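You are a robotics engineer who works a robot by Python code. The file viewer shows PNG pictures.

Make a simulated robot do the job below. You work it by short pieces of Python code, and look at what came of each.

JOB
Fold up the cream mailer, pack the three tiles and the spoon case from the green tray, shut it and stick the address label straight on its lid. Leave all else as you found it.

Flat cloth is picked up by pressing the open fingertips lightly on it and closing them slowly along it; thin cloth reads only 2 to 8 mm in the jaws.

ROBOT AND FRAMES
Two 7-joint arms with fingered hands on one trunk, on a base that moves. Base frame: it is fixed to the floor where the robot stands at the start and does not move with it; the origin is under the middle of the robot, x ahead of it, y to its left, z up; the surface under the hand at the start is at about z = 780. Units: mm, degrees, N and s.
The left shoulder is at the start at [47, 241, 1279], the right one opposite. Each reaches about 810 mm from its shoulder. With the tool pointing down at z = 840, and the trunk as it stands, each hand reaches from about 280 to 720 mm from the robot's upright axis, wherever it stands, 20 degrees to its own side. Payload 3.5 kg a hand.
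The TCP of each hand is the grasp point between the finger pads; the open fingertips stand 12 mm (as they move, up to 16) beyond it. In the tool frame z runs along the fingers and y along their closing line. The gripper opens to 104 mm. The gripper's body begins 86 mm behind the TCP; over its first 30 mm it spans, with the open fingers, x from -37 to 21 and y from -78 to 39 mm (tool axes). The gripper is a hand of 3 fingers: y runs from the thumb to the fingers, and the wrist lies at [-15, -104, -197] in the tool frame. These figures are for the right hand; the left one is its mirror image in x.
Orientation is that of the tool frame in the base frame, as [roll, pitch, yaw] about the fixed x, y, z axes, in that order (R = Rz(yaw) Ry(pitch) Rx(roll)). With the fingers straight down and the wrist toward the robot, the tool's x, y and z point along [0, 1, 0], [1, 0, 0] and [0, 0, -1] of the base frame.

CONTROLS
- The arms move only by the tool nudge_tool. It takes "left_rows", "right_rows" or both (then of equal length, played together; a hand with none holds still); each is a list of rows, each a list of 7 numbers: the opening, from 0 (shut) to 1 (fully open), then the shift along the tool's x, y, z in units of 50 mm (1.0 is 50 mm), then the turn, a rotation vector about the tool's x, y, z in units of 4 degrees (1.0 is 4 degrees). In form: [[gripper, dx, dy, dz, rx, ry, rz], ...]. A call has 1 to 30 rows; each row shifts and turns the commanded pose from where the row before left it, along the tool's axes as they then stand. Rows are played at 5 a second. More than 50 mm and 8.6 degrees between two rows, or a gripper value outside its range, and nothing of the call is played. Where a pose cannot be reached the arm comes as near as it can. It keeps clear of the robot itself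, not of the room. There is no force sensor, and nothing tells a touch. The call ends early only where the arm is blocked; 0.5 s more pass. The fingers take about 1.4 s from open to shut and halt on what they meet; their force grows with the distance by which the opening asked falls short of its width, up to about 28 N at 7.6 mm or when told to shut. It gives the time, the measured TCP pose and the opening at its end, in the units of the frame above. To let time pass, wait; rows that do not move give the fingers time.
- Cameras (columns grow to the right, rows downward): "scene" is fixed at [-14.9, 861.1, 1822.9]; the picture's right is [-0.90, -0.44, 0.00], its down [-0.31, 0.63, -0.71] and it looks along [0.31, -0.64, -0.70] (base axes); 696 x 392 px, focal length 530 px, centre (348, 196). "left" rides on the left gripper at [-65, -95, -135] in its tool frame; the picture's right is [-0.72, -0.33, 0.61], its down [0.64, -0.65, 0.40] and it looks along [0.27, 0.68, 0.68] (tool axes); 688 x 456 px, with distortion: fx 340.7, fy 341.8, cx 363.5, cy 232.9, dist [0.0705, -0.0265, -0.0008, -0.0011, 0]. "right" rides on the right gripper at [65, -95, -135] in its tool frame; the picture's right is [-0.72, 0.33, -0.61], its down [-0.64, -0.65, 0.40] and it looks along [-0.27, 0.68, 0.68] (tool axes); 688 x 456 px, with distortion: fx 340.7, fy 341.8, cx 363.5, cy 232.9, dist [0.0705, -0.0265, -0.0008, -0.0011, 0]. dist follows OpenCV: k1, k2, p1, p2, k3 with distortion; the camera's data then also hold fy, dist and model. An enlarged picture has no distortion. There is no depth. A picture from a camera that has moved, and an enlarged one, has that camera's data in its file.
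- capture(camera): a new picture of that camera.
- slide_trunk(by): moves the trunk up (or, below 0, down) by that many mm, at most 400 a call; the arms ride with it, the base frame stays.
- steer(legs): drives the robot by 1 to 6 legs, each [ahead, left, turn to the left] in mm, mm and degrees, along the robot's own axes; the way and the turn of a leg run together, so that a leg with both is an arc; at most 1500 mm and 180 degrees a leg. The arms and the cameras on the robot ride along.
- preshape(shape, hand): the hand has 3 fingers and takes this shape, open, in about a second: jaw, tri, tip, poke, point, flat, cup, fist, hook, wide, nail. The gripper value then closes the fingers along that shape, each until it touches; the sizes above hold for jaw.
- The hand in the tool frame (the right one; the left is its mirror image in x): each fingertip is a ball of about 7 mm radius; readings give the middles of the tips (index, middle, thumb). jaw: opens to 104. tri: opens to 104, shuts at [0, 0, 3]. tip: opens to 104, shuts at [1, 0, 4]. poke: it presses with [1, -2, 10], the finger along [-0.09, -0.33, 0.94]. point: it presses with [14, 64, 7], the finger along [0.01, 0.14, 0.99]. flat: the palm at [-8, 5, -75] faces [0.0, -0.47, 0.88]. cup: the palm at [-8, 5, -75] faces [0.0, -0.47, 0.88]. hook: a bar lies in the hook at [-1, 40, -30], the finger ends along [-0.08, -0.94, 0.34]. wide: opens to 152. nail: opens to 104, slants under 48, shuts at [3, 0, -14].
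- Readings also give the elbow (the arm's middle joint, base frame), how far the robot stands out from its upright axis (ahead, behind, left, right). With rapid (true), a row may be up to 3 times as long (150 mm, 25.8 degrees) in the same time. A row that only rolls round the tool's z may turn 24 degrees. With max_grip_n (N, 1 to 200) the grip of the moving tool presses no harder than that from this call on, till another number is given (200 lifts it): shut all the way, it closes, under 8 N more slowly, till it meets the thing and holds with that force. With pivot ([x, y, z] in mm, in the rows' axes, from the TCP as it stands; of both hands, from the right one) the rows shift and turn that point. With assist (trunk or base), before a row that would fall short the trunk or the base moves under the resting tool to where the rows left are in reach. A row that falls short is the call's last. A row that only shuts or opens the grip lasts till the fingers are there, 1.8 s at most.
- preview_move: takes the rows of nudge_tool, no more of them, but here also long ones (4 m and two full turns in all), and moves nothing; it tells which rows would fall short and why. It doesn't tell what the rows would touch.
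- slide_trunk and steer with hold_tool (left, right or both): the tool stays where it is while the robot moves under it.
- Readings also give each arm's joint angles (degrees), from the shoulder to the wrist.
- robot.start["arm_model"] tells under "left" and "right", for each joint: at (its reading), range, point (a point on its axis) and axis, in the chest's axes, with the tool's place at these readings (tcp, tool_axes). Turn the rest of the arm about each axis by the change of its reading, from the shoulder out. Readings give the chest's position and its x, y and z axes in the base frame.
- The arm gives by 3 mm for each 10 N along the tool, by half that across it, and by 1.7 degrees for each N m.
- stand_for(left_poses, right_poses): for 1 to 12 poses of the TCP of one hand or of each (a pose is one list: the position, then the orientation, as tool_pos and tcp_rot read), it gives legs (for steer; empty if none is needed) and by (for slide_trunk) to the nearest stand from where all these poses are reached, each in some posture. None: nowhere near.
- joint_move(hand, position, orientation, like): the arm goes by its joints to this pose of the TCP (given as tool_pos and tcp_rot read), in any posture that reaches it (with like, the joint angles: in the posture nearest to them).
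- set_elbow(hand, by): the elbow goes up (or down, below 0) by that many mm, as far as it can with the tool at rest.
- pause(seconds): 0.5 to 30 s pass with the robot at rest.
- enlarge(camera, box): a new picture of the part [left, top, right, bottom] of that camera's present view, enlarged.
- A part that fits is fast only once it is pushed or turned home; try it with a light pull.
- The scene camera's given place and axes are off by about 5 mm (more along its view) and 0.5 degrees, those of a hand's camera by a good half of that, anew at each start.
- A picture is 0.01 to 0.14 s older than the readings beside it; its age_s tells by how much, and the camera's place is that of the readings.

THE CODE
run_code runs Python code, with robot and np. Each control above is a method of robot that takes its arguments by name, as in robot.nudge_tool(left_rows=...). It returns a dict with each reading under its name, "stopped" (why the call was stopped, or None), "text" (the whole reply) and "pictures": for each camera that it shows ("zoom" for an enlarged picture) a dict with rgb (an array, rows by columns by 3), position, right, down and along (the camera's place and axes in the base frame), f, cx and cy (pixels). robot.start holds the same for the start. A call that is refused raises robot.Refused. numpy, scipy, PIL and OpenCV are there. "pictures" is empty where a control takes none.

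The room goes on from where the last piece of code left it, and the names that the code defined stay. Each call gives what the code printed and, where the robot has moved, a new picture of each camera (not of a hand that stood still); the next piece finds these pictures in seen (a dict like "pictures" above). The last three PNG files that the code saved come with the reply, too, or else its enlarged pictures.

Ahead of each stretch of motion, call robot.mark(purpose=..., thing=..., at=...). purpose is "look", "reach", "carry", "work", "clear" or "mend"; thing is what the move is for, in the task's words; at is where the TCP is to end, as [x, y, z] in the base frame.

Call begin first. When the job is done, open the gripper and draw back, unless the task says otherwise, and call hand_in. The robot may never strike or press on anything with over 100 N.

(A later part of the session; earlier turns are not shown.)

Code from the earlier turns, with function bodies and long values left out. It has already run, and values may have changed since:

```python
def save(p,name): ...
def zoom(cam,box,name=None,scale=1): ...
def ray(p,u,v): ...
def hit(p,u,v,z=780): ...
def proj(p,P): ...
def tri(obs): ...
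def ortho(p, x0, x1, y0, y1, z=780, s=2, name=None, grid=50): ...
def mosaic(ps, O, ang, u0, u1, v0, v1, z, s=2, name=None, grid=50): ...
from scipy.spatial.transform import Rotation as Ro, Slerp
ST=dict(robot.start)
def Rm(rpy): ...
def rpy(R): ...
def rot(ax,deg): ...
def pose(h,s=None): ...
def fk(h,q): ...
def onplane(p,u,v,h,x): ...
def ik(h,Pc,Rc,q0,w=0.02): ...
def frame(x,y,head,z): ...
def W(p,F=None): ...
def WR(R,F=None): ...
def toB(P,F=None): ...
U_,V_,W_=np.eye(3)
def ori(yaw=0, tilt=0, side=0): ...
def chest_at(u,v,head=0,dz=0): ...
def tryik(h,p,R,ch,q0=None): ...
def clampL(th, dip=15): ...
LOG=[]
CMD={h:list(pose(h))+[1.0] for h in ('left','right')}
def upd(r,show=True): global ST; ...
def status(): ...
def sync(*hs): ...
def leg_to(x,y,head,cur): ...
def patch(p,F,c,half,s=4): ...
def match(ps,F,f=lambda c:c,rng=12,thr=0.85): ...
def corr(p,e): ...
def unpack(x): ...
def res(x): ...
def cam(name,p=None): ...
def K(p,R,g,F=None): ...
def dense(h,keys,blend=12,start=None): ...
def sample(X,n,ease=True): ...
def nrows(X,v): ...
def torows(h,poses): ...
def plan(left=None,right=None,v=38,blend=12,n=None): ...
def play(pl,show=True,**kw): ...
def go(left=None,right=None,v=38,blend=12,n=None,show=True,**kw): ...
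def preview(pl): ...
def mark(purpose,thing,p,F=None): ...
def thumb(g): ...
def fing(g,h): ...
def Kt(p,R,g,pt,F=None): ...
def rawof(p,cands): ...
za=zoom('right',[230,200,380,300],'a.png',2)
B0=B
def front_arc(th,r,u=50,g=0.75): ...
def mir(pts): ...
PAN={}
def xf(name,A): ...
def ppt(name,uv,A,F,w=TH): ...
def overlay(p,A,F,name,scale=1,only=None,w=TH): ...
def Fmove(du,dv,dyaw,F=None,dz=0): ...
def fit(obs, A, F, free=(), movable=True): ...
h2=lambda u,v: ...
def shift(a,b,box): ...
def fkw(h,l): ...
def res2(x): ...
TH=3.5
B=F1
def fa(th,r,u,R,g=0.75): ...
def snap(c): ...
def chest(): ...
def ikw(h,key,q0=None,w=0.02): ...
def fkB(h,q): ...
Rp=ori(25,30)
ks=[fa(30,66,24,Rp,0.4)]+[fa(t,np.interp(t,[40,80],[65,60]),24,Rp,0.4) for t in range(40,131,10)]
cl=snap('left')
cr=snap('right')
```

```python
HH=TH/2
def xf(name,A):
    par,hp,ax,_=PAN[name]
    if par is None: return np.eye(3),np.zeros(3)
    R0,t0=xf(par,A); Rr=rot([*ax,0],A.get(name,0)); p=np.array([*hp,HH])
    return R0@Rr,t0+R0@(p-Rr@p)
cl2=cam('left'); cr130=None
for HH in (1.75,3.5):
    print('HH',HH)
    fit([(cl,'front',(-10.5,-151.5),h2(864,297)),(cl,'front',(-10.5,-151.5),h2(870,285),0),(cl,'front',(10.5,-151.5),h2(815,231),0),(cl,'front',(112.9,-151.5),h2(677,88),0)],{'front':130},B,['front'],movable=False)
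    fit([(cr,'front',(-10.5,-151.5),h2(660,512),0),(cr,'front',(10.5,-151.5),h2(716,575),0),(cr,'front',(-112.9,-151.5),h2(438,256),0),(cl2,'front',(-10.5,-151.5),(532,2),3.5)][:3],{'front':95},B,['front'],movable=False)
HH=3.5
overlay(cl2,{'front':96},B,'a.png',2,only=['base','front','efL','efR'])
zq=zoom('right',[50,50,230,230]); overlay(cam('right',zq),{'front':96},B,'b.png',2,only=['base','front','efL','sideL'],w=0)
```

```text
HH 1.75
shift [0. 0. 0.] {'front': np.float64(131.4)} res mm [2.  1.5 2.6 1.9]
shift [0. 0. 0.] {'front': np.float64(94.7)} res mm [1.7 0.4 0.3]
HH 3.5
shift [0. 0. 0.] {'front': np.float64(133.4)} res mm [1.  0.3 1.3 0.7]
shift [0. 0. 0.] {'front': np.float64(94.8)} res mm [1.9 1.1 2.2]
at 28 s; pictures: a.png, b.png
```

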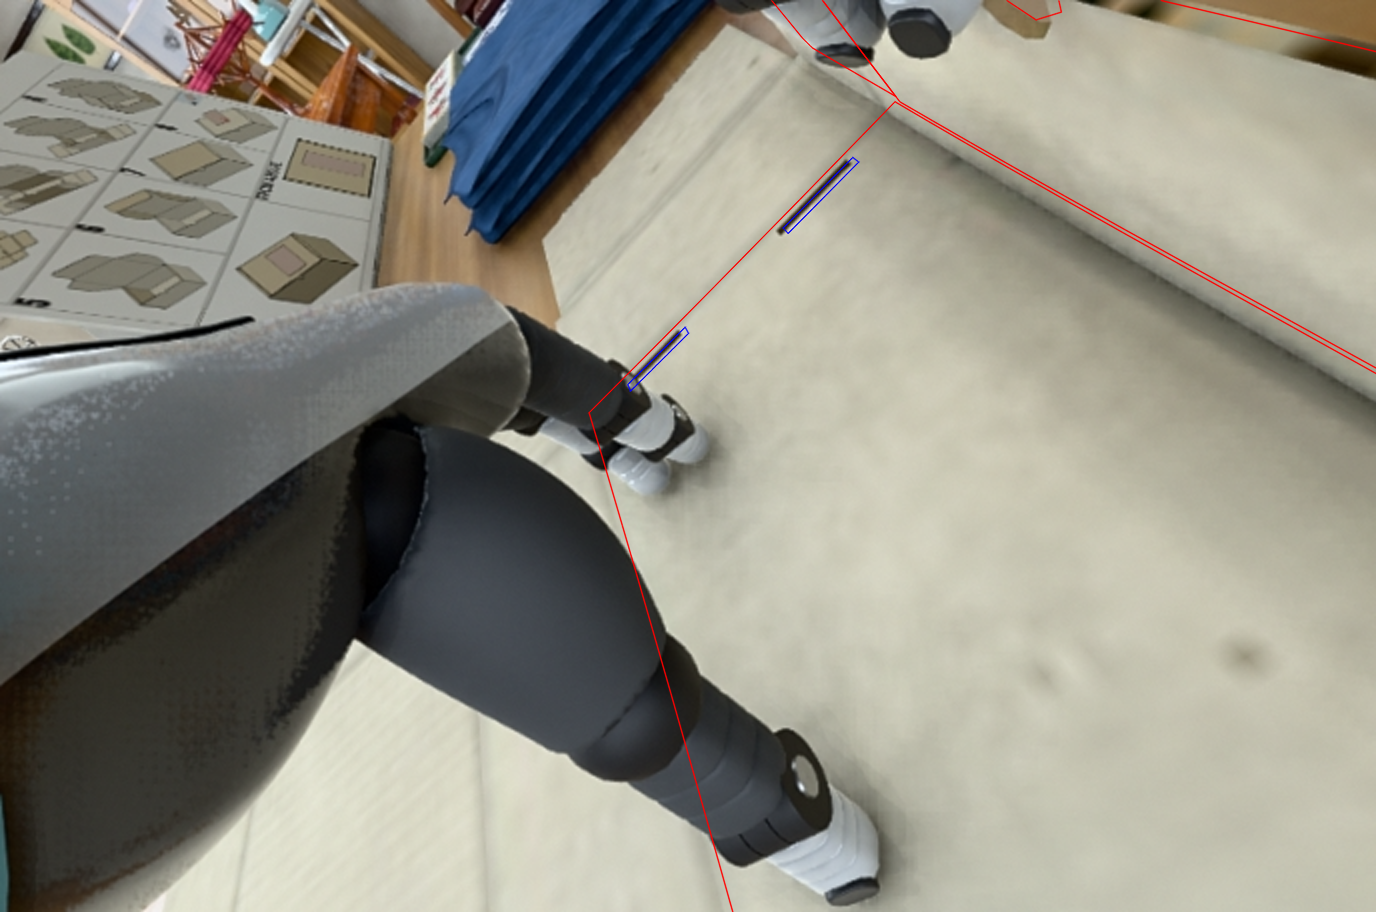

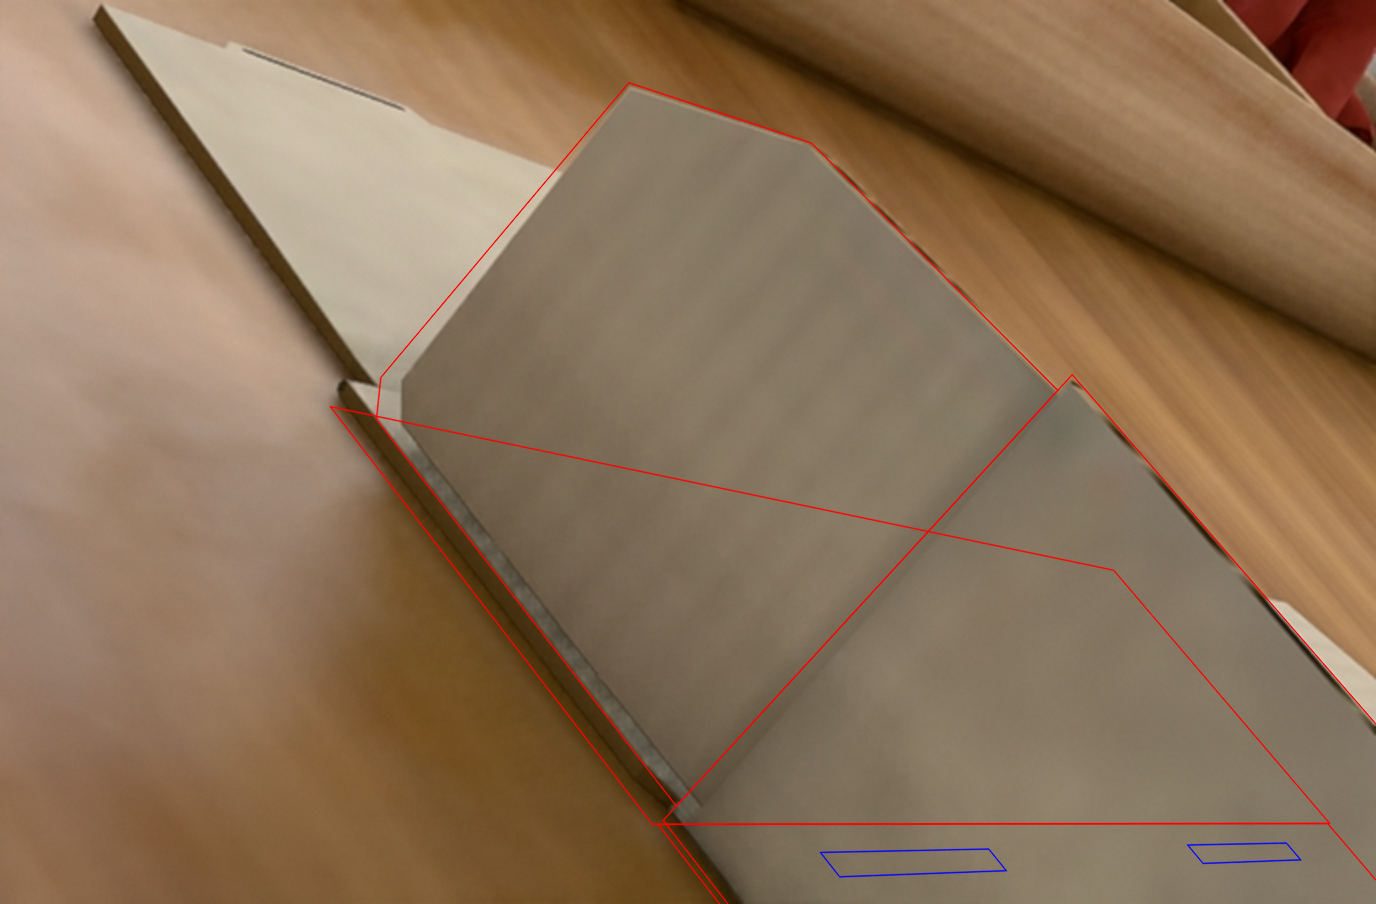

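```python
TH=3.2; HH=2.4; ZT=780.8; B=(np.array([B[0][0],B[0][1],ZT]),B[1])
def onp(p,uv,h,l,x):
    P,R=pose(h,l); o,d=ray(p,*h2(*uv)); o=R.T@(o-P); d=R.T@d
    return (o+d*(x-o[0])/d[0]).round(0)
lb=[l for l in LOG if abs(l['t']-24.6)<0.1][0]
for n,(uv,x_) in dict(iPIP=((497,37),21),iDIP=((609,233),16),itip=((660,300),6),mPIP=((362,90),-4),mDIP=((527,262),-4),tIP=((910,22),9),ttip=((860,170),0)).items(): print('R g.4',n,onp(cl,uv,'right',lb,x_))
zz=cam('right',za)
for n,(uv,x_) in dict(iPIP=((1070,455),-21),iDIP=((900,650),-16),itip=((775,735),-6),mPIP=((1198,568),4),mDIP=((980,740),4),tIP=((360,105),-9),ttip=((305,305),0)).items(): print('L g.6',n,onp(zz,uv,'left',LOG[2],x_))
zq=zoom('right',[270,0,480,270],'a.png',1.6)
zq2=zoom('scene',[300,195,420,263],'b.png',2)
```

```text
R g.4 iPIP [ 21.  45. -35.]
R g.4 iDIP [ 16.  39. -11.]
R g.4 itip [ 6. 30.  4.]
R g.4 mPIP [ -4.  55. -34.]
R g.4 mDIP [-4. 45. -7.]
R g.4 tIP [  9. -32. -17.]
R g.4 ttip [ -0. -24.   4.]
L g.6 iPIP [-21.  47. -36.]
L g.6 iDIP [-16.  45. -11.]
L g.6 itip [-6. 38.  3.]
L g.6 mPIP [  4.  58. -37.]
L g.6 mDIP [ 4. 52. -9.]
L g.6 tIP [ -9. -44. -18.]
L g.6 ttip [  0. -37.   2.]
at 28 s; pictures: a.png, b.png
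```

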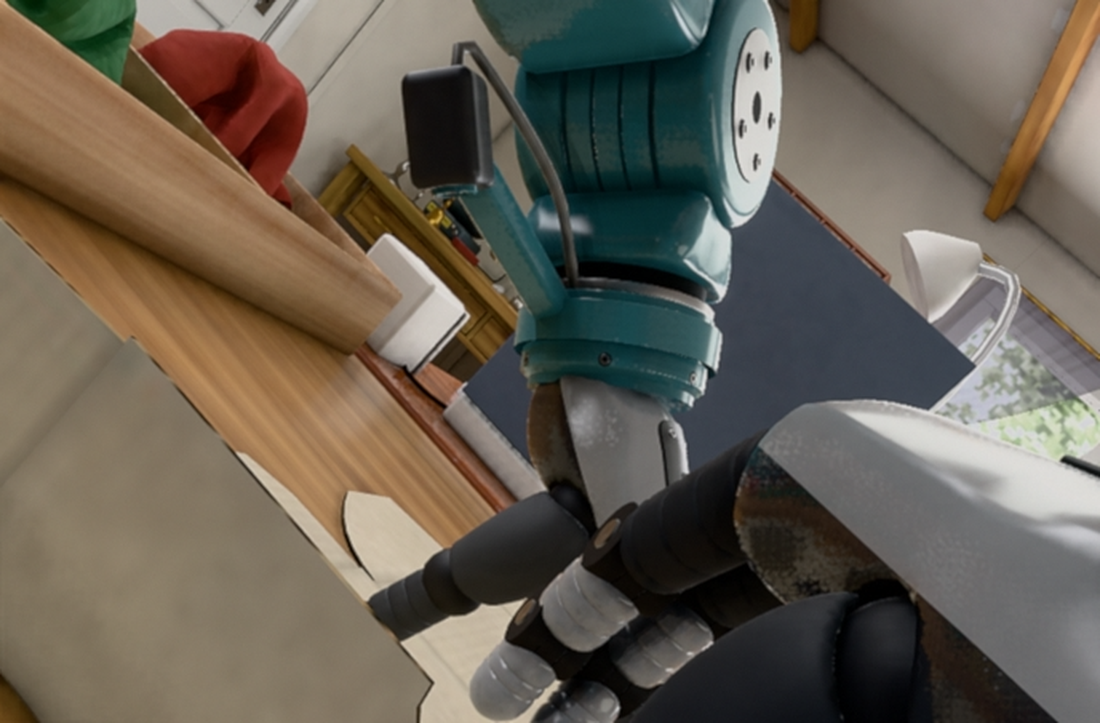

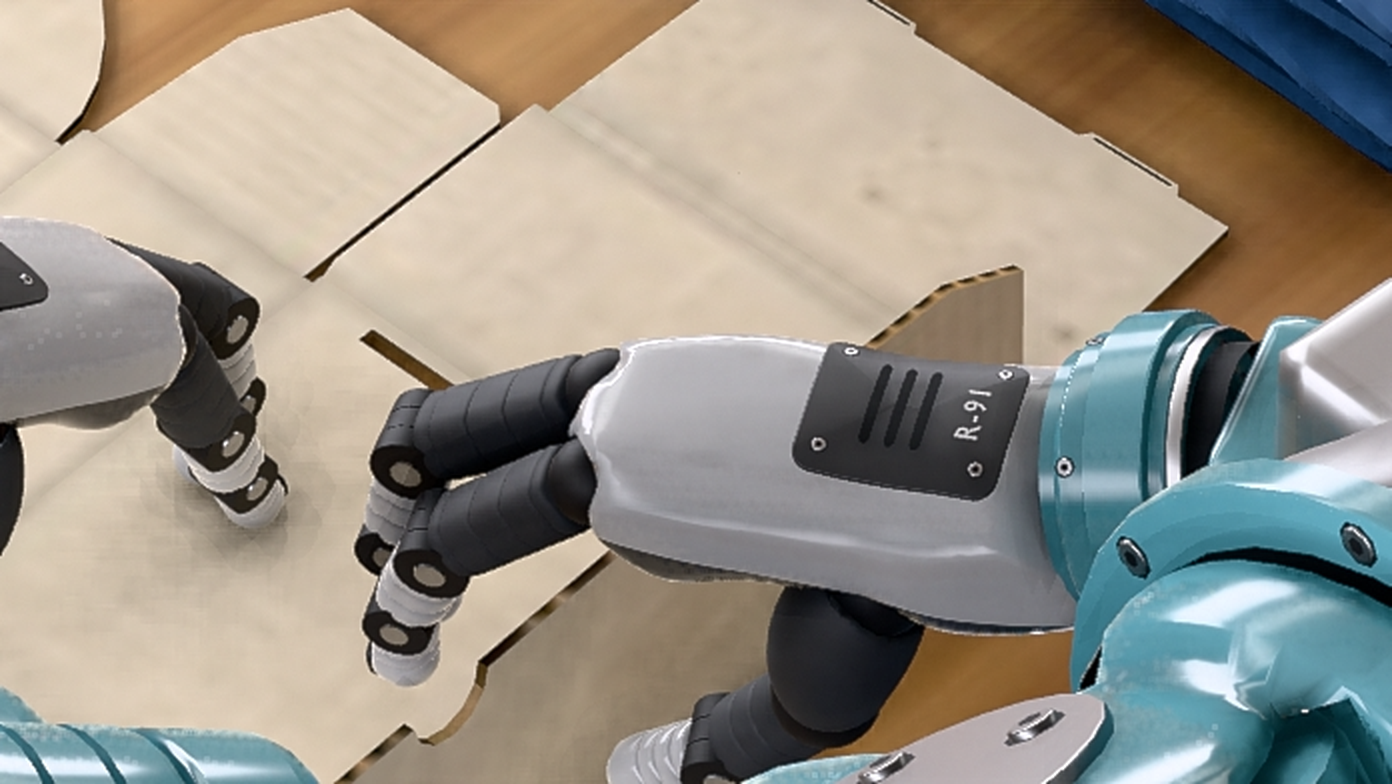

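```python
GS=[0,0.4,0.6,1.0]
JT=dict(iM=[(11,25,-76)]*4,iP=[(12,31,-33),(13,43,-35),(13,47,-36),(13,47,-38)],iD=[(8,20,-9),(9,37,-11),(9,45,-11),(9,54,-14)],iT=[(6,7,4),(6,27.5,4.3),(6,38.4,4),(6,58,2.7)],
 mM=[(-14,30,-80)]*4,mP=[(-13,41,-33),(-13,54,-36),(-13,58,-38),(-13,63,-44)],mD=[(-12,24,-6),(-12,43,-8),(-12,52,-10),(-12,65,-15)],mT=[(-11,7,4),(-11,28,4),(-11,38,4),(-11,59,4)],
 tB=[(0,-22,-90)]*4,tM=[(0,-26,-47),(0,-33,-48),(0,-38,-49),(0,-42,-52)],tI=[(0,-20,-16),(0,-35,-18),(0,-44,-18),(0,-54,-21)],tT=[(0,-8,3),(0,-28.7,3.3),(0,-39,2.7),(0,-59,2)])
def handS(h,g):
    J={k:np.array([np.interp(g,GS,np.array(v)[:,i]) for i in range(3)]) for k,v in JT.items()}; S=[]
    def cap(n,a,b,r0,r1,k):
        for t in np.linspace(0,1,k): S.append((n,*(np.array(a)+t*(np.array(b)-np.array(a))),r0+t*(r1-r0)))
    for f in 'im':
        cap('ftip',J[f+'T'],J[f+'T'],7,7,1); cap('fing',(J[f+'T']+J[f+'D'])/2,J[f+'D'],7.3,8,2); cap('fing',J[f+'D'],J[f+'P'],8,9,4); cap('fing',J[f+'P'],J[f+'M'],9,10,6)
    cap('ttip',J['tT'],J['tT'],7.5,7.5,1); cap('thumb',(J['tT']+J['tI'])/2,J['tI'],8,9,2); cap('thumb',J['tI'],J['tM'],9,11,4); cap('thumb',J['tM']+(J['tB']-J['tM'])*.4,J['tB'],15,16,3)
    for x_ in (-21,-8,5): cap('palm',(x_,27,-80),(x_,-45,-119),15,17,7)
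    cap('flange',(-15,-58,-136),(-15,-75,-158),37,37,2); cap('wrist',(-15,-104,-197),(-15,-104,-197),54,54,1); cap('cam',(70,-107,-147),(20,-70,-140),22,8,4)
    N=np.array([s[0] for s in S]); X=np.array([s[1:] for s in S],float)
    if h=='left': X[:,0]*=-1
    return N,X[:,:3],X[:,3]
def pdist(name,A,F,Pw):
    R,t=xf(name,A); Q=(toB(Pw,F)-t)@R; poly=np.array(PAN[name][3]); a=poly; b=np.roll(poly,-1,0); e=b-a
    d=Q[:,None,:2]-a; s=np.clip((d*e).sum(-1)/(e*e).sum(-1),0,1); dd=np.linalg.norm(d-s[...,None]*e,axis=-1).min(1)
    ins=(((a[:,1]>Q[:,None,1])!=(b[:,1]>Q[:,None,1]))&(Q[:,None,0]<a[:,0]+e[:,0]*(Q[:,None,1]-a[:,1])/np.where(e[:,1]==0,1e-9,e[:,1]))).sum(1)%2==1
    return np.hypot(np.where(ins,0,dd),np.maximum(abs(Q[:,2]-TH/2)-TH/2,0))
def hw(h,key):
    N,X,r=handS(h,key[2]); return N,key[0]+X@key[1].T,r
def clear(h,key,A,F,other=None,lim=12,skip=()):
    N,P,r=hw(h,key); out=[]
    D={n:pdist(n,A,F,P)-r for n in PAN if n not in skip}
    q=toB(P,B0); ev=np.maximum(0,(-121+0.083*q[:,0])-q[:,1]); D['TABLE']=np.hypot(ev,np.maximum(P[:,2]-ZT,0))-r
    if other is not None:
        N2,P2,r2=hw('left' if h=='right' else 'right',other); D['HAND']=(np.linalg.norm(P[:,None]-P2,axis=-1)-r2).min(1)-r
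    for n,d in D.items():
        for part in dict.fromkeys(N):
            m=d[N==part].min()
            if m<lim: out.append((round(float(m)),part+'-'+n))
    return ' '.join(f'{b}:{a}' for a,b in sorted(out))
B2=Fmove(-15,-22,4.75,(np.array([*B0[0][:2],ZT]),B0[1]))
def backkey(th,r,u,roll,slant,g,F,dip=0):
    t=np.radians(th); p=(u,76.7+r*np.cos(t)+9.3*np.sin(t),HH+r*np.sin(t)-9.3*np.cos(t))
    R=rot(U_,roll)@rot(W_,-slant)@clampL(0,dip)
    return Kt(p,R,g,fing(g,'left'),F)
Rhold=K((10,-63,13),ori(0,4),1.0,B2)
q=ST['left_joint angles']
for th,r_,roll,sl in [(35,100,30,-5),(50,98,45,0),(70,94,62,8),(90,88,80,15),(110,84,96,22),(124,82,106,27)]:
    k=backkey(th,r_,-102,roll,sl,0.4,B2); A_={'front':96,'back':th,'lid':3 if th>60 else 0}
    q,e,a=ikw('left',k,q); print(th,q.round(),round(e,1),round(a,1),fkB('left',q)[2][3].round(),clear('left',k,A_,B2,Rhold)); print('     R',clear('right',Rhold,A_,B2,lim=20))
```

```text
35 [ 33.  12.   0.  45.  76. -66.  50.] 0.0 0.0 [-297. -233.  253.] ftip-lid:-1 ftip-flapL:0 palm-ebL:1 fing-flapL:5 fing-lid:6 ftip-back:11
     R ftip-base:3 ftip-TABLE:6 fing-base:12 palm-front:12 thumb-front:13 fing-TABLE:15 ttip-TABLE:15 thumb-TABLE:19 fing-front:20
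50 [ 25.  13.   2.  58.  78. -64.  39.] 0.0 0.0 [-304. -269.  232.] ftip-lid:-1 ftip-flapL:0 fing-flapL:5 fing-lid:6 palm-ebL:7 ftip-back:10
     R ftip-base:3 ftip-TABLE:6 fing-base:12 palm-front:12 thumb-front:13 fing-TABLE:15 ttip-TABLE:15 thumb-TABLE:19 fing-front:20
70 [ 16.  13.   3.  72.  79. -62.  26.] 0.0 0.0 [-312. -311.  216.] ftip-lid:-1 ftip-flapL:0 ftip-back:6 fing-flapL:7 fing-lid:7 fing-back:10 ftip-ebL:11 fing-ebL:12
     R ftip-base:3 ftip-TABLE:6 fing-base:12 palm-front:12 thumb-front:13 fing-TABLE:15 ttip-TABLE:15 thumb-TABLE:19 fing-front:20
90 [  7.  11.   6.  81.  82. -57.   5.] 0.0 0.0 [-310. -357.  204.] ftip-flapL:-1 ftip-lid:-1 ftip-back:1 fing-flapL:6 ftip-ebL:6 fing-back:7 fing-lid:7 fing-ebL:8 palm-flapL:10
     R ftip-base:3 ftip-TABLE:6 fing-base:12 palm-front:12 thumb-front:13 fing-TABLE:15 ttip-TABLE:15 thumb-TABLE:19 fing-front:20
110 [ -0.   7.   9.  86.  86. -54. -18.] 0.0 0.0 [-297. -399.  197.] ftip-flapL:-2 ftip-lid:-2 ftip-back:-1 ftip-ebL:3 palm-flapL:4 fing-back:6 fing-ebL:6 fing-flapL:6 fing-lid:7
     R ftip-base:3 ftip-TABLE:6 fing-base:12 palm-front:12 thumb-front:13 fing-TABLE:15 ttip-TABLE:15 thumb-TABLE:19 fing-front:20
124 [ -5.   4.  12.  87.  90. -53. -35.] 0.0 0.0 [-283. -423.  196.] ftip-back:-2 ftip-flapL:-2 ftip-lid:-2 palm-flapL:0 ftip-ebL:2 fing-back:5 fing-ebL:6 fing-flapL:6 fing-lid:7 thumb-flapL:9
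     R ftip-base:3 ftip-TABLE:6 fing-base:12 palm-front:12 thumb-front:13 fing-TABLE:15 ttip-TABLE:15 thumb-TABLE:19 fing-front:20
at 28 s; pictures: none, as the robot has not moved
```

```python
def Froll(F,phi,u0):
    R=rot(V_,phi); p=np.array([u0,0,0.]); return (W(p-R@p,F),F[1]@R)
Rg=ori(0,-5); pg=(12,-72.5,50)
Lwait=backkey(35,100,-235,22,-5,0.55,B2); Lwait=(Lwait[0]+[0,0,15],Lwait[1],0.55)
Lk=[K((-15,45,60),ori(-90),0.9),K((-130,90,110),ori(-85,40),0.7),Lwait]
Rk=[K((13,-78,62),ori(8,8),0.35),K(pg,Rg,0.3)]
pl=plan(Lk,Rk,v=36); preview(pl); A={'front':96}
for a,b in zip(pl['left'],pl['right']): print(toB(a[0]).round(),clear('left',a,A,B,b),'|',clear('right',b,A,B))
Fr=Froll(B2,13,270)
print(clear('left',Lwait,A,Fr,lim=25)); print(clear('left',backkey(35,100,-102,22,-5,0.5,B2),A,Fr,lim=25))
print(ikw('left',Lwait),ikw('right',K(pg,Rg,0,Fr)))
```

```text
32 left hand would fall short: row 5, 6, 7, 8, 9, 10, 11, 12, 13 (row 5: the arm is stretched; short by 13.0 mm and 9.0 degrees; another posture of the arm reaches the last pose; with assist the robot looks for a place from which the rows are in reach)
left fingertips at the last pose, as now bent (base frame): [[607.0, 336.0, 831.0], [592.0, 340.0, 823.0], [561.0, 353.0, 936.0]]
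right fingertips at the last pose, as now bent (base frame): [[370.0, 150.0, 824.0], [366.0, 133.0, 824.0], [315.0, 159.0, 830.0]]
[-9. 41. 14.] ftip-base:0 ttip-base:2 ftip-TABLE:3 ttip-TABLE:5 fing-base:9 | ftip-front:5 fing-front:10
[-13.  43.  40.]  | ftip-front:5 fing-front:9
[-24.  48.  63.]  | ftip-front:5 fing-front:9
[-44.  56.  72.]  | ftip-front:5 fing-front:8
[-64.  64.  81.]  | ftip-front:6 fing-front:8
[-84.  72.  90.]  | ftip-front:6 fing-front:8
[-103.   80.   98.]  | ftip-front:6 fing-front:8
[-123.   87.  107.]  | ftip-front:6 fing-front:8
[-133.   90.  110.]  | ftip-front:6 fing-front:8
[-138.   91.  109.]  | ftip-front:6 fing-front:9
[-143.   92.  109.]  | ftip-front:6 fing-front:9
[-148.   92.  109.]  | ftip-front:6 fing-front:9
[-153.   93.  108.]  | ftip-front:6 fing-front:10
[-158.   94.  108.]  | ftip-front:7 fing-front:11
[-163.   94.  107.]  | ftip-front:7 fing-front:11
[-168.   95.  107.]  | ftip-front:7 fing-front:11
[-173.   95.  107.]  | ftip-front:8 fing-front:11
[-178.   96.  106.]  | ftip-front:8 fing-front:11
[-183.   97.  106.]  | ftip-front:8 fing-front:11
[-188.   97.  105.]  | ftip-front:9 fing-front:12
[-193.   98.  105.]  | ftip-front:9
[-198.   99.  105.]  | ftip-front:10
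[-203.   99.  104.]  | ftip-front:10
[-208.  100.  104.]  | ftip-front:11
[-213.  100.  103.]  | ftip-front:11
[-218.  101.  103.]  | ftip-front:12
[-223.  102.  103.]  | 
[-228.  102.  102.]  | 
[-233.  103.  102.]  | 
[-238.  104.  101.]  | 
[-242.  104.  101.]  | 
[-243.  104.  101.]  | 

thumb-ebL:-10 flange-inL:-3 wrist-inL:11 fing-TABLE:17 ttip-ebL:17 ttip-back:18 palm-inL:19 palm-ebL:20 ttip-flapL:21 thumb-back:22 ftip-flapL:23 ftip-lid:23 ttip-lid:23 thumb-flapL:25
(array([ 48.0405947 ,  26.16792031,  -5.01943048,  18.93118114,
        84.23330308, -78.20805752,  43.34198949]), np.float64(0.058786126201492046), np.float64(0.019169632884340322)) (array([ -8.54754072, -22.        , -24.26253276, 117.74498931,
       -19.0367291 , -78.62625701,   9.94164657]), np.float64(0.005522111734309015), np.float64(0.0028229305970672368))
at 28 s; pictures: scene
```

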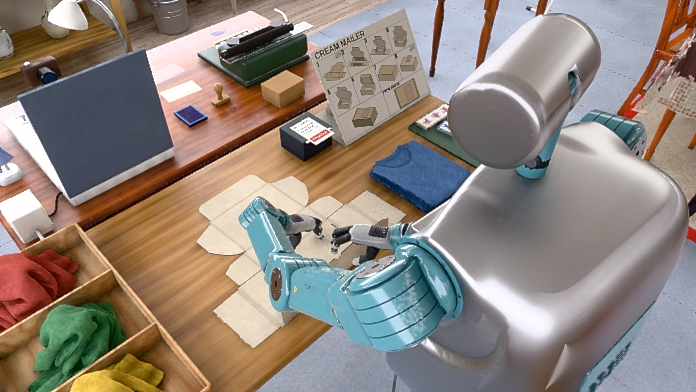

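```python
Fr=Froll(B2,12,270)
def insL(u,w=50,dip=12,roll=18,g=0.6,v=176,sl=0): return Kt((u,v,w),rot(U_,roll)@rot(W_,-sl)@clampL(0,dip),g,fing(g,'left'),B2)
A={'front':96}
for k in (insL(-195,68),insL(-150,59),insL(-97,48)):
    for Fx in (Fr,): print(clear('left',k,A,Fx,lim=22),'|',ikw('left',k,[33,12,0,45,76,-66,50])[0].round())
print('mid',clear('left',insL(-99,48,6,24,0.5),dict(A,back=0),Froll(B2,8,270),lim=15))
Lmid=K((-150,20,135),rot(U_,75)@clampL(0,25),0.7)
Lk=[K((-20,38,65),ori(-90),0.9),Lmid]
Rk=[K((13,-80,62),ori(8,8),0.35),K((12,-73.5,50),Rg,0.3)]
pl=plan(Lk,Rk,v=38); preview(pl)
for a,b in list(zip(pl['left'],pl['right']))[::2]: print(toB(a[0]).round(),clear('left',a,A,B,b),'|',clear('right',b,A,B))
preview(plan(Lk+[insL(-195,68),insL(-97,48)],[K(pg,Rg,0),K(pg,Rg,0,Fr)]));
```

```text
| [ 40.  23.  -6.  48.  66. -77.  70.]
ftip-flapL:20 | [ 39.  18.  -7.  51.  63. -74.  74.]
palm-ebL:-3 fing-flapL:14 thumb-ebL:17 ftip-lid:20 ftip-flapL:21 palm-flapL:21 | [ 38.  13.  -9.  52.  59. -70.  77.]
mid ftip-lid:-7 fing-flapL:-4 ftip-flapL:-4 fing-lid:-1 palm-ebL:1 ftip-back:12
23 every row is in reach
left fingertips at the last pose, as now bent (base frame): [[533.0, 287.0, 908.0], [530.0, 289.0, 891.0], [420.0, 269.0, 930.0]]
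right fingertips at the last pose, as now bent (base frame): [[369.0, 150.0, 824.0], [365.0, 133.0, 824.0], [314.0, 159.0, 830.0]]
[-10.  40.  15.] ftip-base:0 ttip-base:2 ftip-TABLE:4 ttip-TABLE:5 fing-base:10 | ftip-front:5 fing-front:10
[-22.  38.  65.]  | ftip-front:5 fing-front:8
[-36.  36.  73.]  | ftip-front:6 fing-front:8
[-49.  34.  81.]  | ftip-front:5 fing-front:8
[-63.  32.  88.]  | ftip-front:5 fing-front:9
[-76.  30.  95.]  | ftip-front:5 fing-front:10
[-89.  28. 102.]  | ftip-front:6 fing-front:10
[-103.   27.  110.]  | ftip-front:7 fing-front:10
[-116.   25.  117.]  | ftip-front:9
[-130.   23.  124.]  | ftip-front:11
[-143.   21.  131.]  | 
[-150.   20.  135.]  | 
33 every row is in reach
left fingertips at the last pose, as now bent (base frame): [[572.0, 206.0, 814.0], [558.0, 211.0, 807.0], [526.0, 197.0, 920.0]]
right fingertips at the last pose, as now bent (base frame): [[310.0, 168.0, 878.0], [305.0, 152.0, 875.0], [255.0, 179.0, 883.0]]
at 28 s; pictures: scene
```

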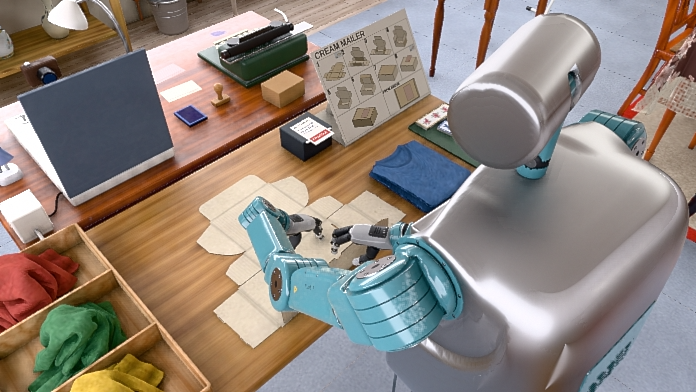

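```python
Lw=insL(-195,68)
def rmix(R0,R1,t): return Slerp([0,1],Ro.from_matrix([R0,R1]))(t).as_matrix()
R0_=CMD['left'][1]
Lk=[(W((-25,42,70)),rmix(R0_,Lw[1],0.08),0.9),(W((-130,70,135)),rmix(R0_,Lw[1],0.45),0.7)]
pl=plan(Lk,Rk,v=38); r=preview(pl)
for a,b in list(zip(pl['left'],pl['right']))[::2]: print(toB(a[0]).round(),clear('left',a,A,B,b),'|',clear('right',b,A,B))
if 'short' not in r['text']:
    mark('reach','cream mailer',pg); play(pl,False)
    go(right=[K((12,-73.5,50),Rg,0)],n=1)
```

```text
12 every row is in reach
left fingertips at the last pose, as now bent (base frame): [[549.0, 201.0, 903.0], [558.0, 210.0, 891.0], [481.0, 292.0, 929.0]]
right fingertips at the last pose, as now bent (base frame): [[369.0, 150.0, 824.0], [365.0, 133.0, 824.0], [313.0, 160.0, 830.0]]
[-10.  40.  15.] ftip-base:0 ttip-base:2 ftip-TABLE:4 ttip-TABLE:5 fing-base:10 | ftip-front:5 fing-front:9
[-28.  43.  70.]  | ftip-front:6 fing-front:8
[-53.  50.  88.]  | ftip-front:5 fing-front:9
[-79.  56. 103.]  | ftip-front:7 fing-front:10
[-104.   63.  119.]  | ftip-front:10
[-127.   69.  133.]  | 
left B [-130.6   70.2  135.4] err [-0.6  0.2  0.4] rerr [-0.2  0.3 -0.3] w 74.1 q [48, 18, -14, 50, 66, -85, -10] tips [[-5.9, 42.6, 3.4], [10.8, 42.8, 3.4], [0.0, -44.6, 3.3]]
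right B [ 12.5 -73.2  50.4] err [0.5 0.3 0.4] rerr [ 0.3 -0.1  0.1] w 0.0 q [20, -2, -47, 93, -11, -80, 40] tips [[7.0, 5.6, 4.1], [-12.0, 7.4, 4.6], [-0.4, -4.8, 3.2]]
t 33.9 chest [ -21. -462.  499.]
at 34 s; pictures: scene, right, left
```

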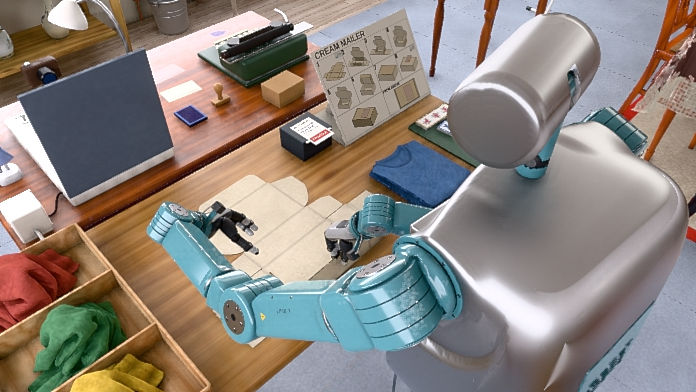

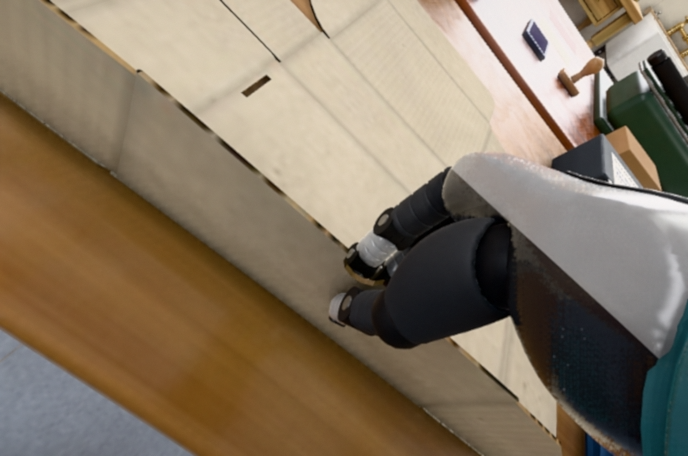

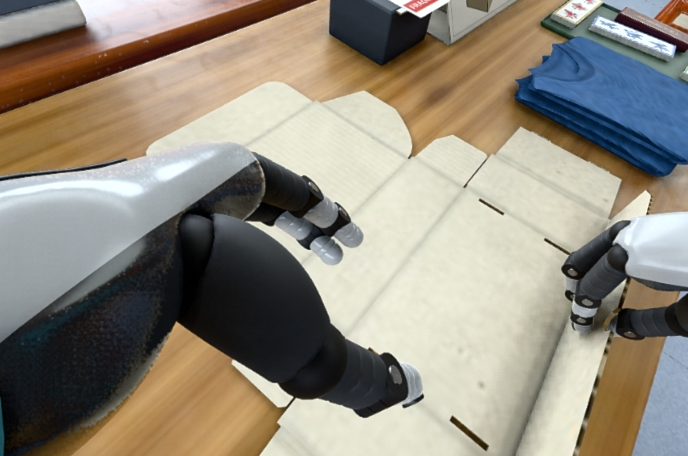

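```python
zoom('left',[540,260,660,340],'a.png',1.6); zoom('right',[290,220,440,350],'b.png',1.5)
overlay(cam('left'),A,B,'c.png',2)
```

```text
at 34 s; pictures: a.png, b.png, c.png
```

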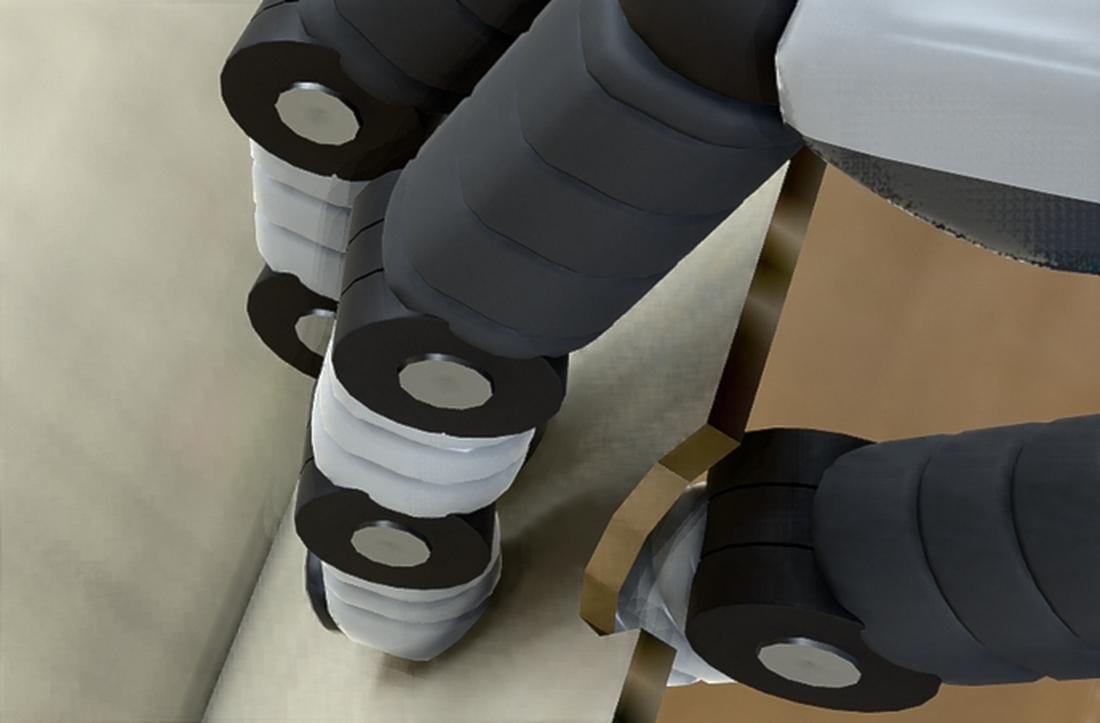

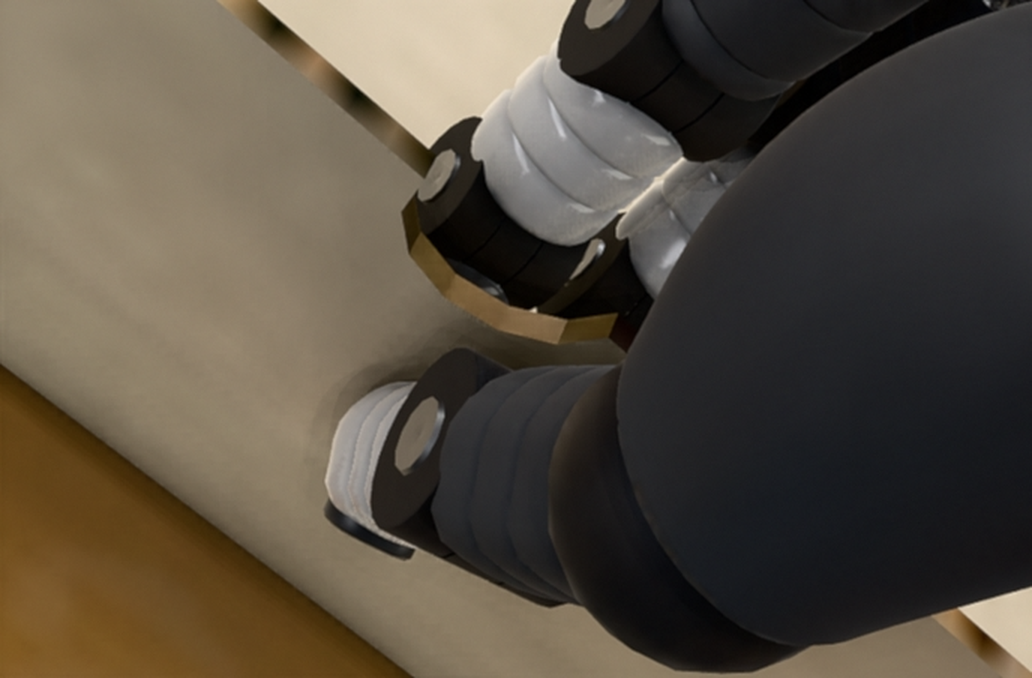

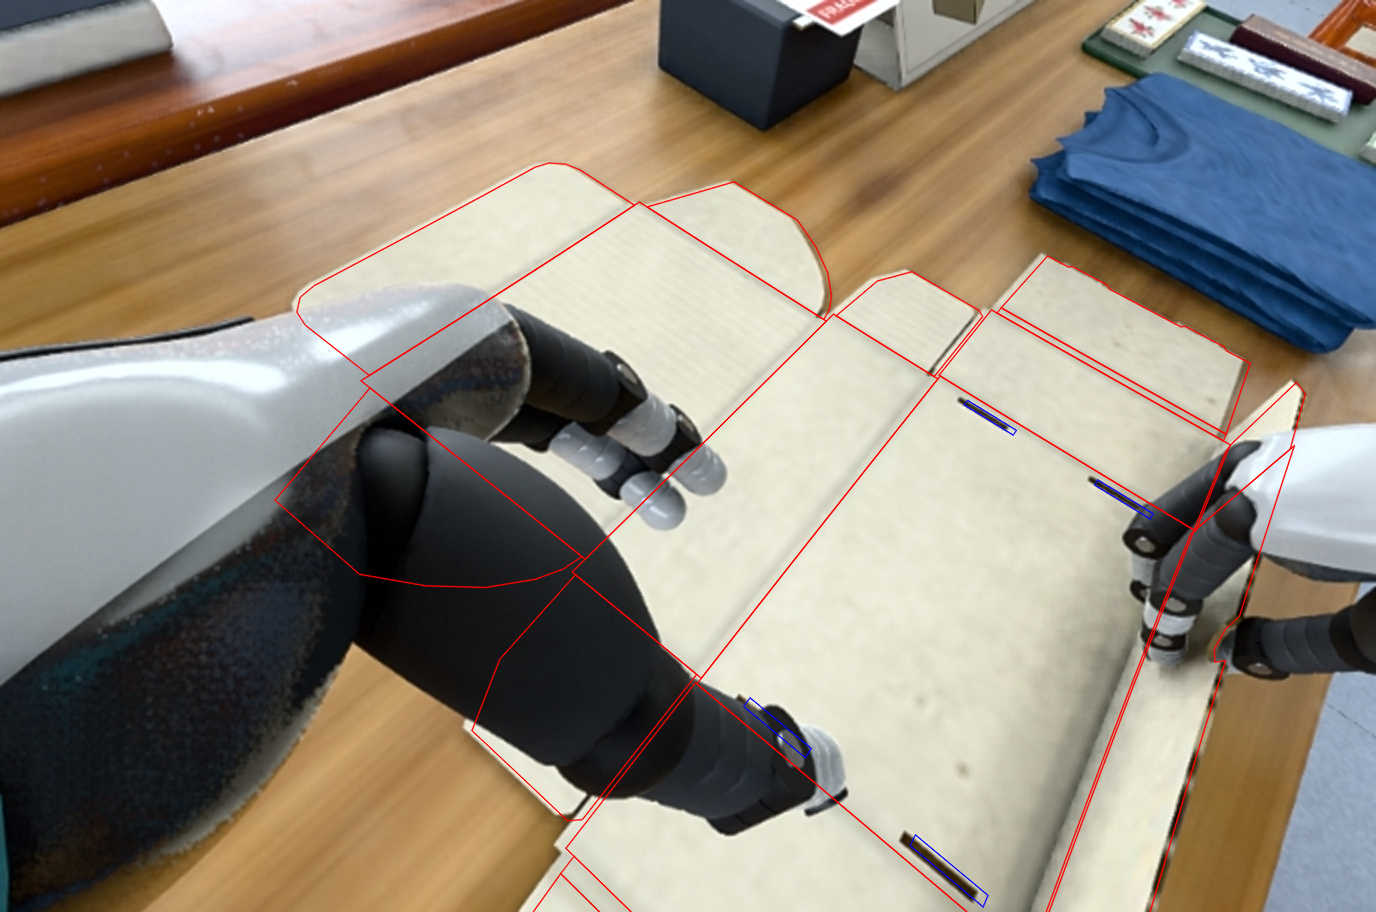

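```python
pg=(12,-75,50); Bc=Fmove(0,2,0,B)
def Fmix(Fa,Fb,t): return (Fa[0]+t*(Fb[0]-Fa[0]),rmix(Fa[1],Fb[1],t))
Fs_=[Froll(Fmix(Bc,B2,t),12*min(1,t*1.6),270) for t in np.linspace(0.1,1,10)]
Rk=[K(pg,Rg,0,F) for F in Fs_]
Lk=[(W((-200,160,135),B2),rmix(R0_,Lw[1],0.8),0.62),Lw]
pl=plan(Lk,Rk,v=30,blend=8); r=preview(pl)
for a,b in list(zip(pl['left'],pl['right']))[::2]:
    Rb=b[1]@Rg.T; F=(b[0]-Rb@np.array(pg),Rb); print(toB(a[0],B2).round(),clear('left',a,A,F,b,lim=25))
if 'short' not in r['text']:
    mark('work','cream mailer',pg,Fr); B=B2; play(pl)
```

```text
18 every row is in reach
left fingertips at the last pose, as now bent (base frame): [[599.0, 296.0, 847.0], [584.0, 301.0, 842.0], [564.0, 290.0, 926.0]]
right fingertips at the last pose, as now bent (base frame): [[288.0, 176.0, 880.0], [282.0, 158.0, 876.0], [275.0, 172.0, 881.0]]
[-126.  126.  135.] 
[-139.  132.  135.] 
[-154.  139.  135.] 
[-169.  146.  135.] 
[-184.  153.  135.] 
[-198.  159.  135.] 
[-197.  162.  126.] 
[-194.  164.  115.] 
[-191.  166.  106.] 
left B [-190.2  167.2  105.4] err [0.5 0.7 0.4] rerr [ 0.1 -0.2 -0.1] w 62.5 q [41, 20, 0, 47, 61, -79, 68] tips [[-6.5, 37.7, 4.0], [10.9, 38.0, 5.1], [-0.4, -39.9, 2.7]]
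right B [ 28.5 -74.1 102. ] err [ 0.5  0.9 -0.5] rerr [-0.1 -0.2  0. ] w 0.0 q [15, 9, -51, 117, -3, -87, 52] tips [[7.0, 5.6, 4.1], [-9.7, 7.2, 2.9], [1.1, -4.5, 3.0]]
t 37.9 chest [  14. -400.  499.]
at 38 s; pictures: scene, right, left
```

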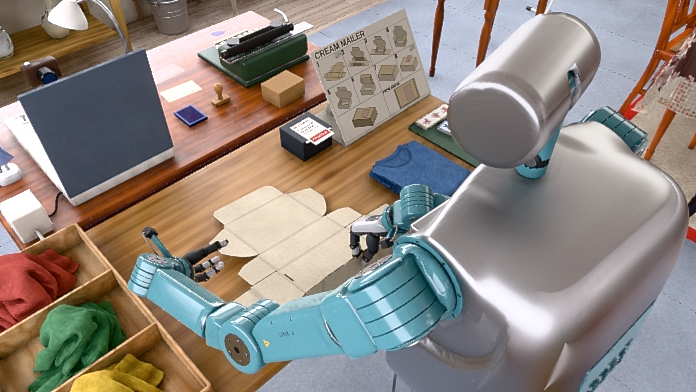

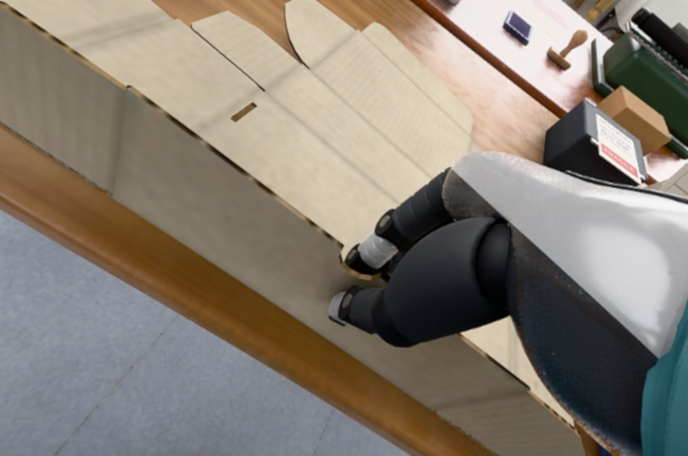

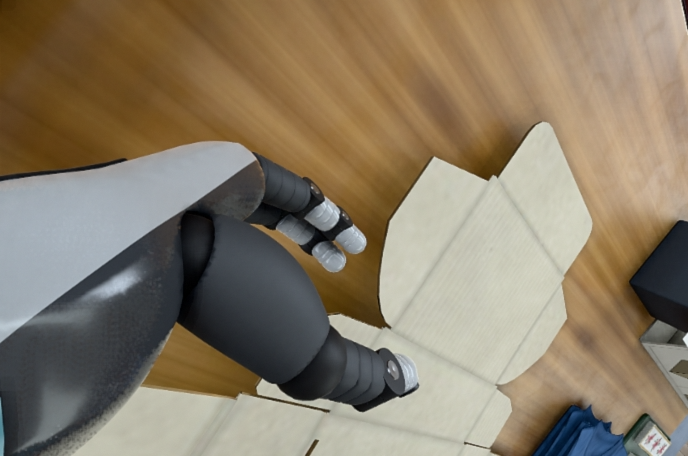

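```python
zs=cam('scene',zoom('scene',[200,175,400,315],'a.png',2)); cl=cam('left'); cr=cam('right')
overlay(zs,A,Fr,'a.png',2); overlay(cl,A,Fr,'b.png',2)
```

```text
at 38 s; pictures: a.png, b.png
```

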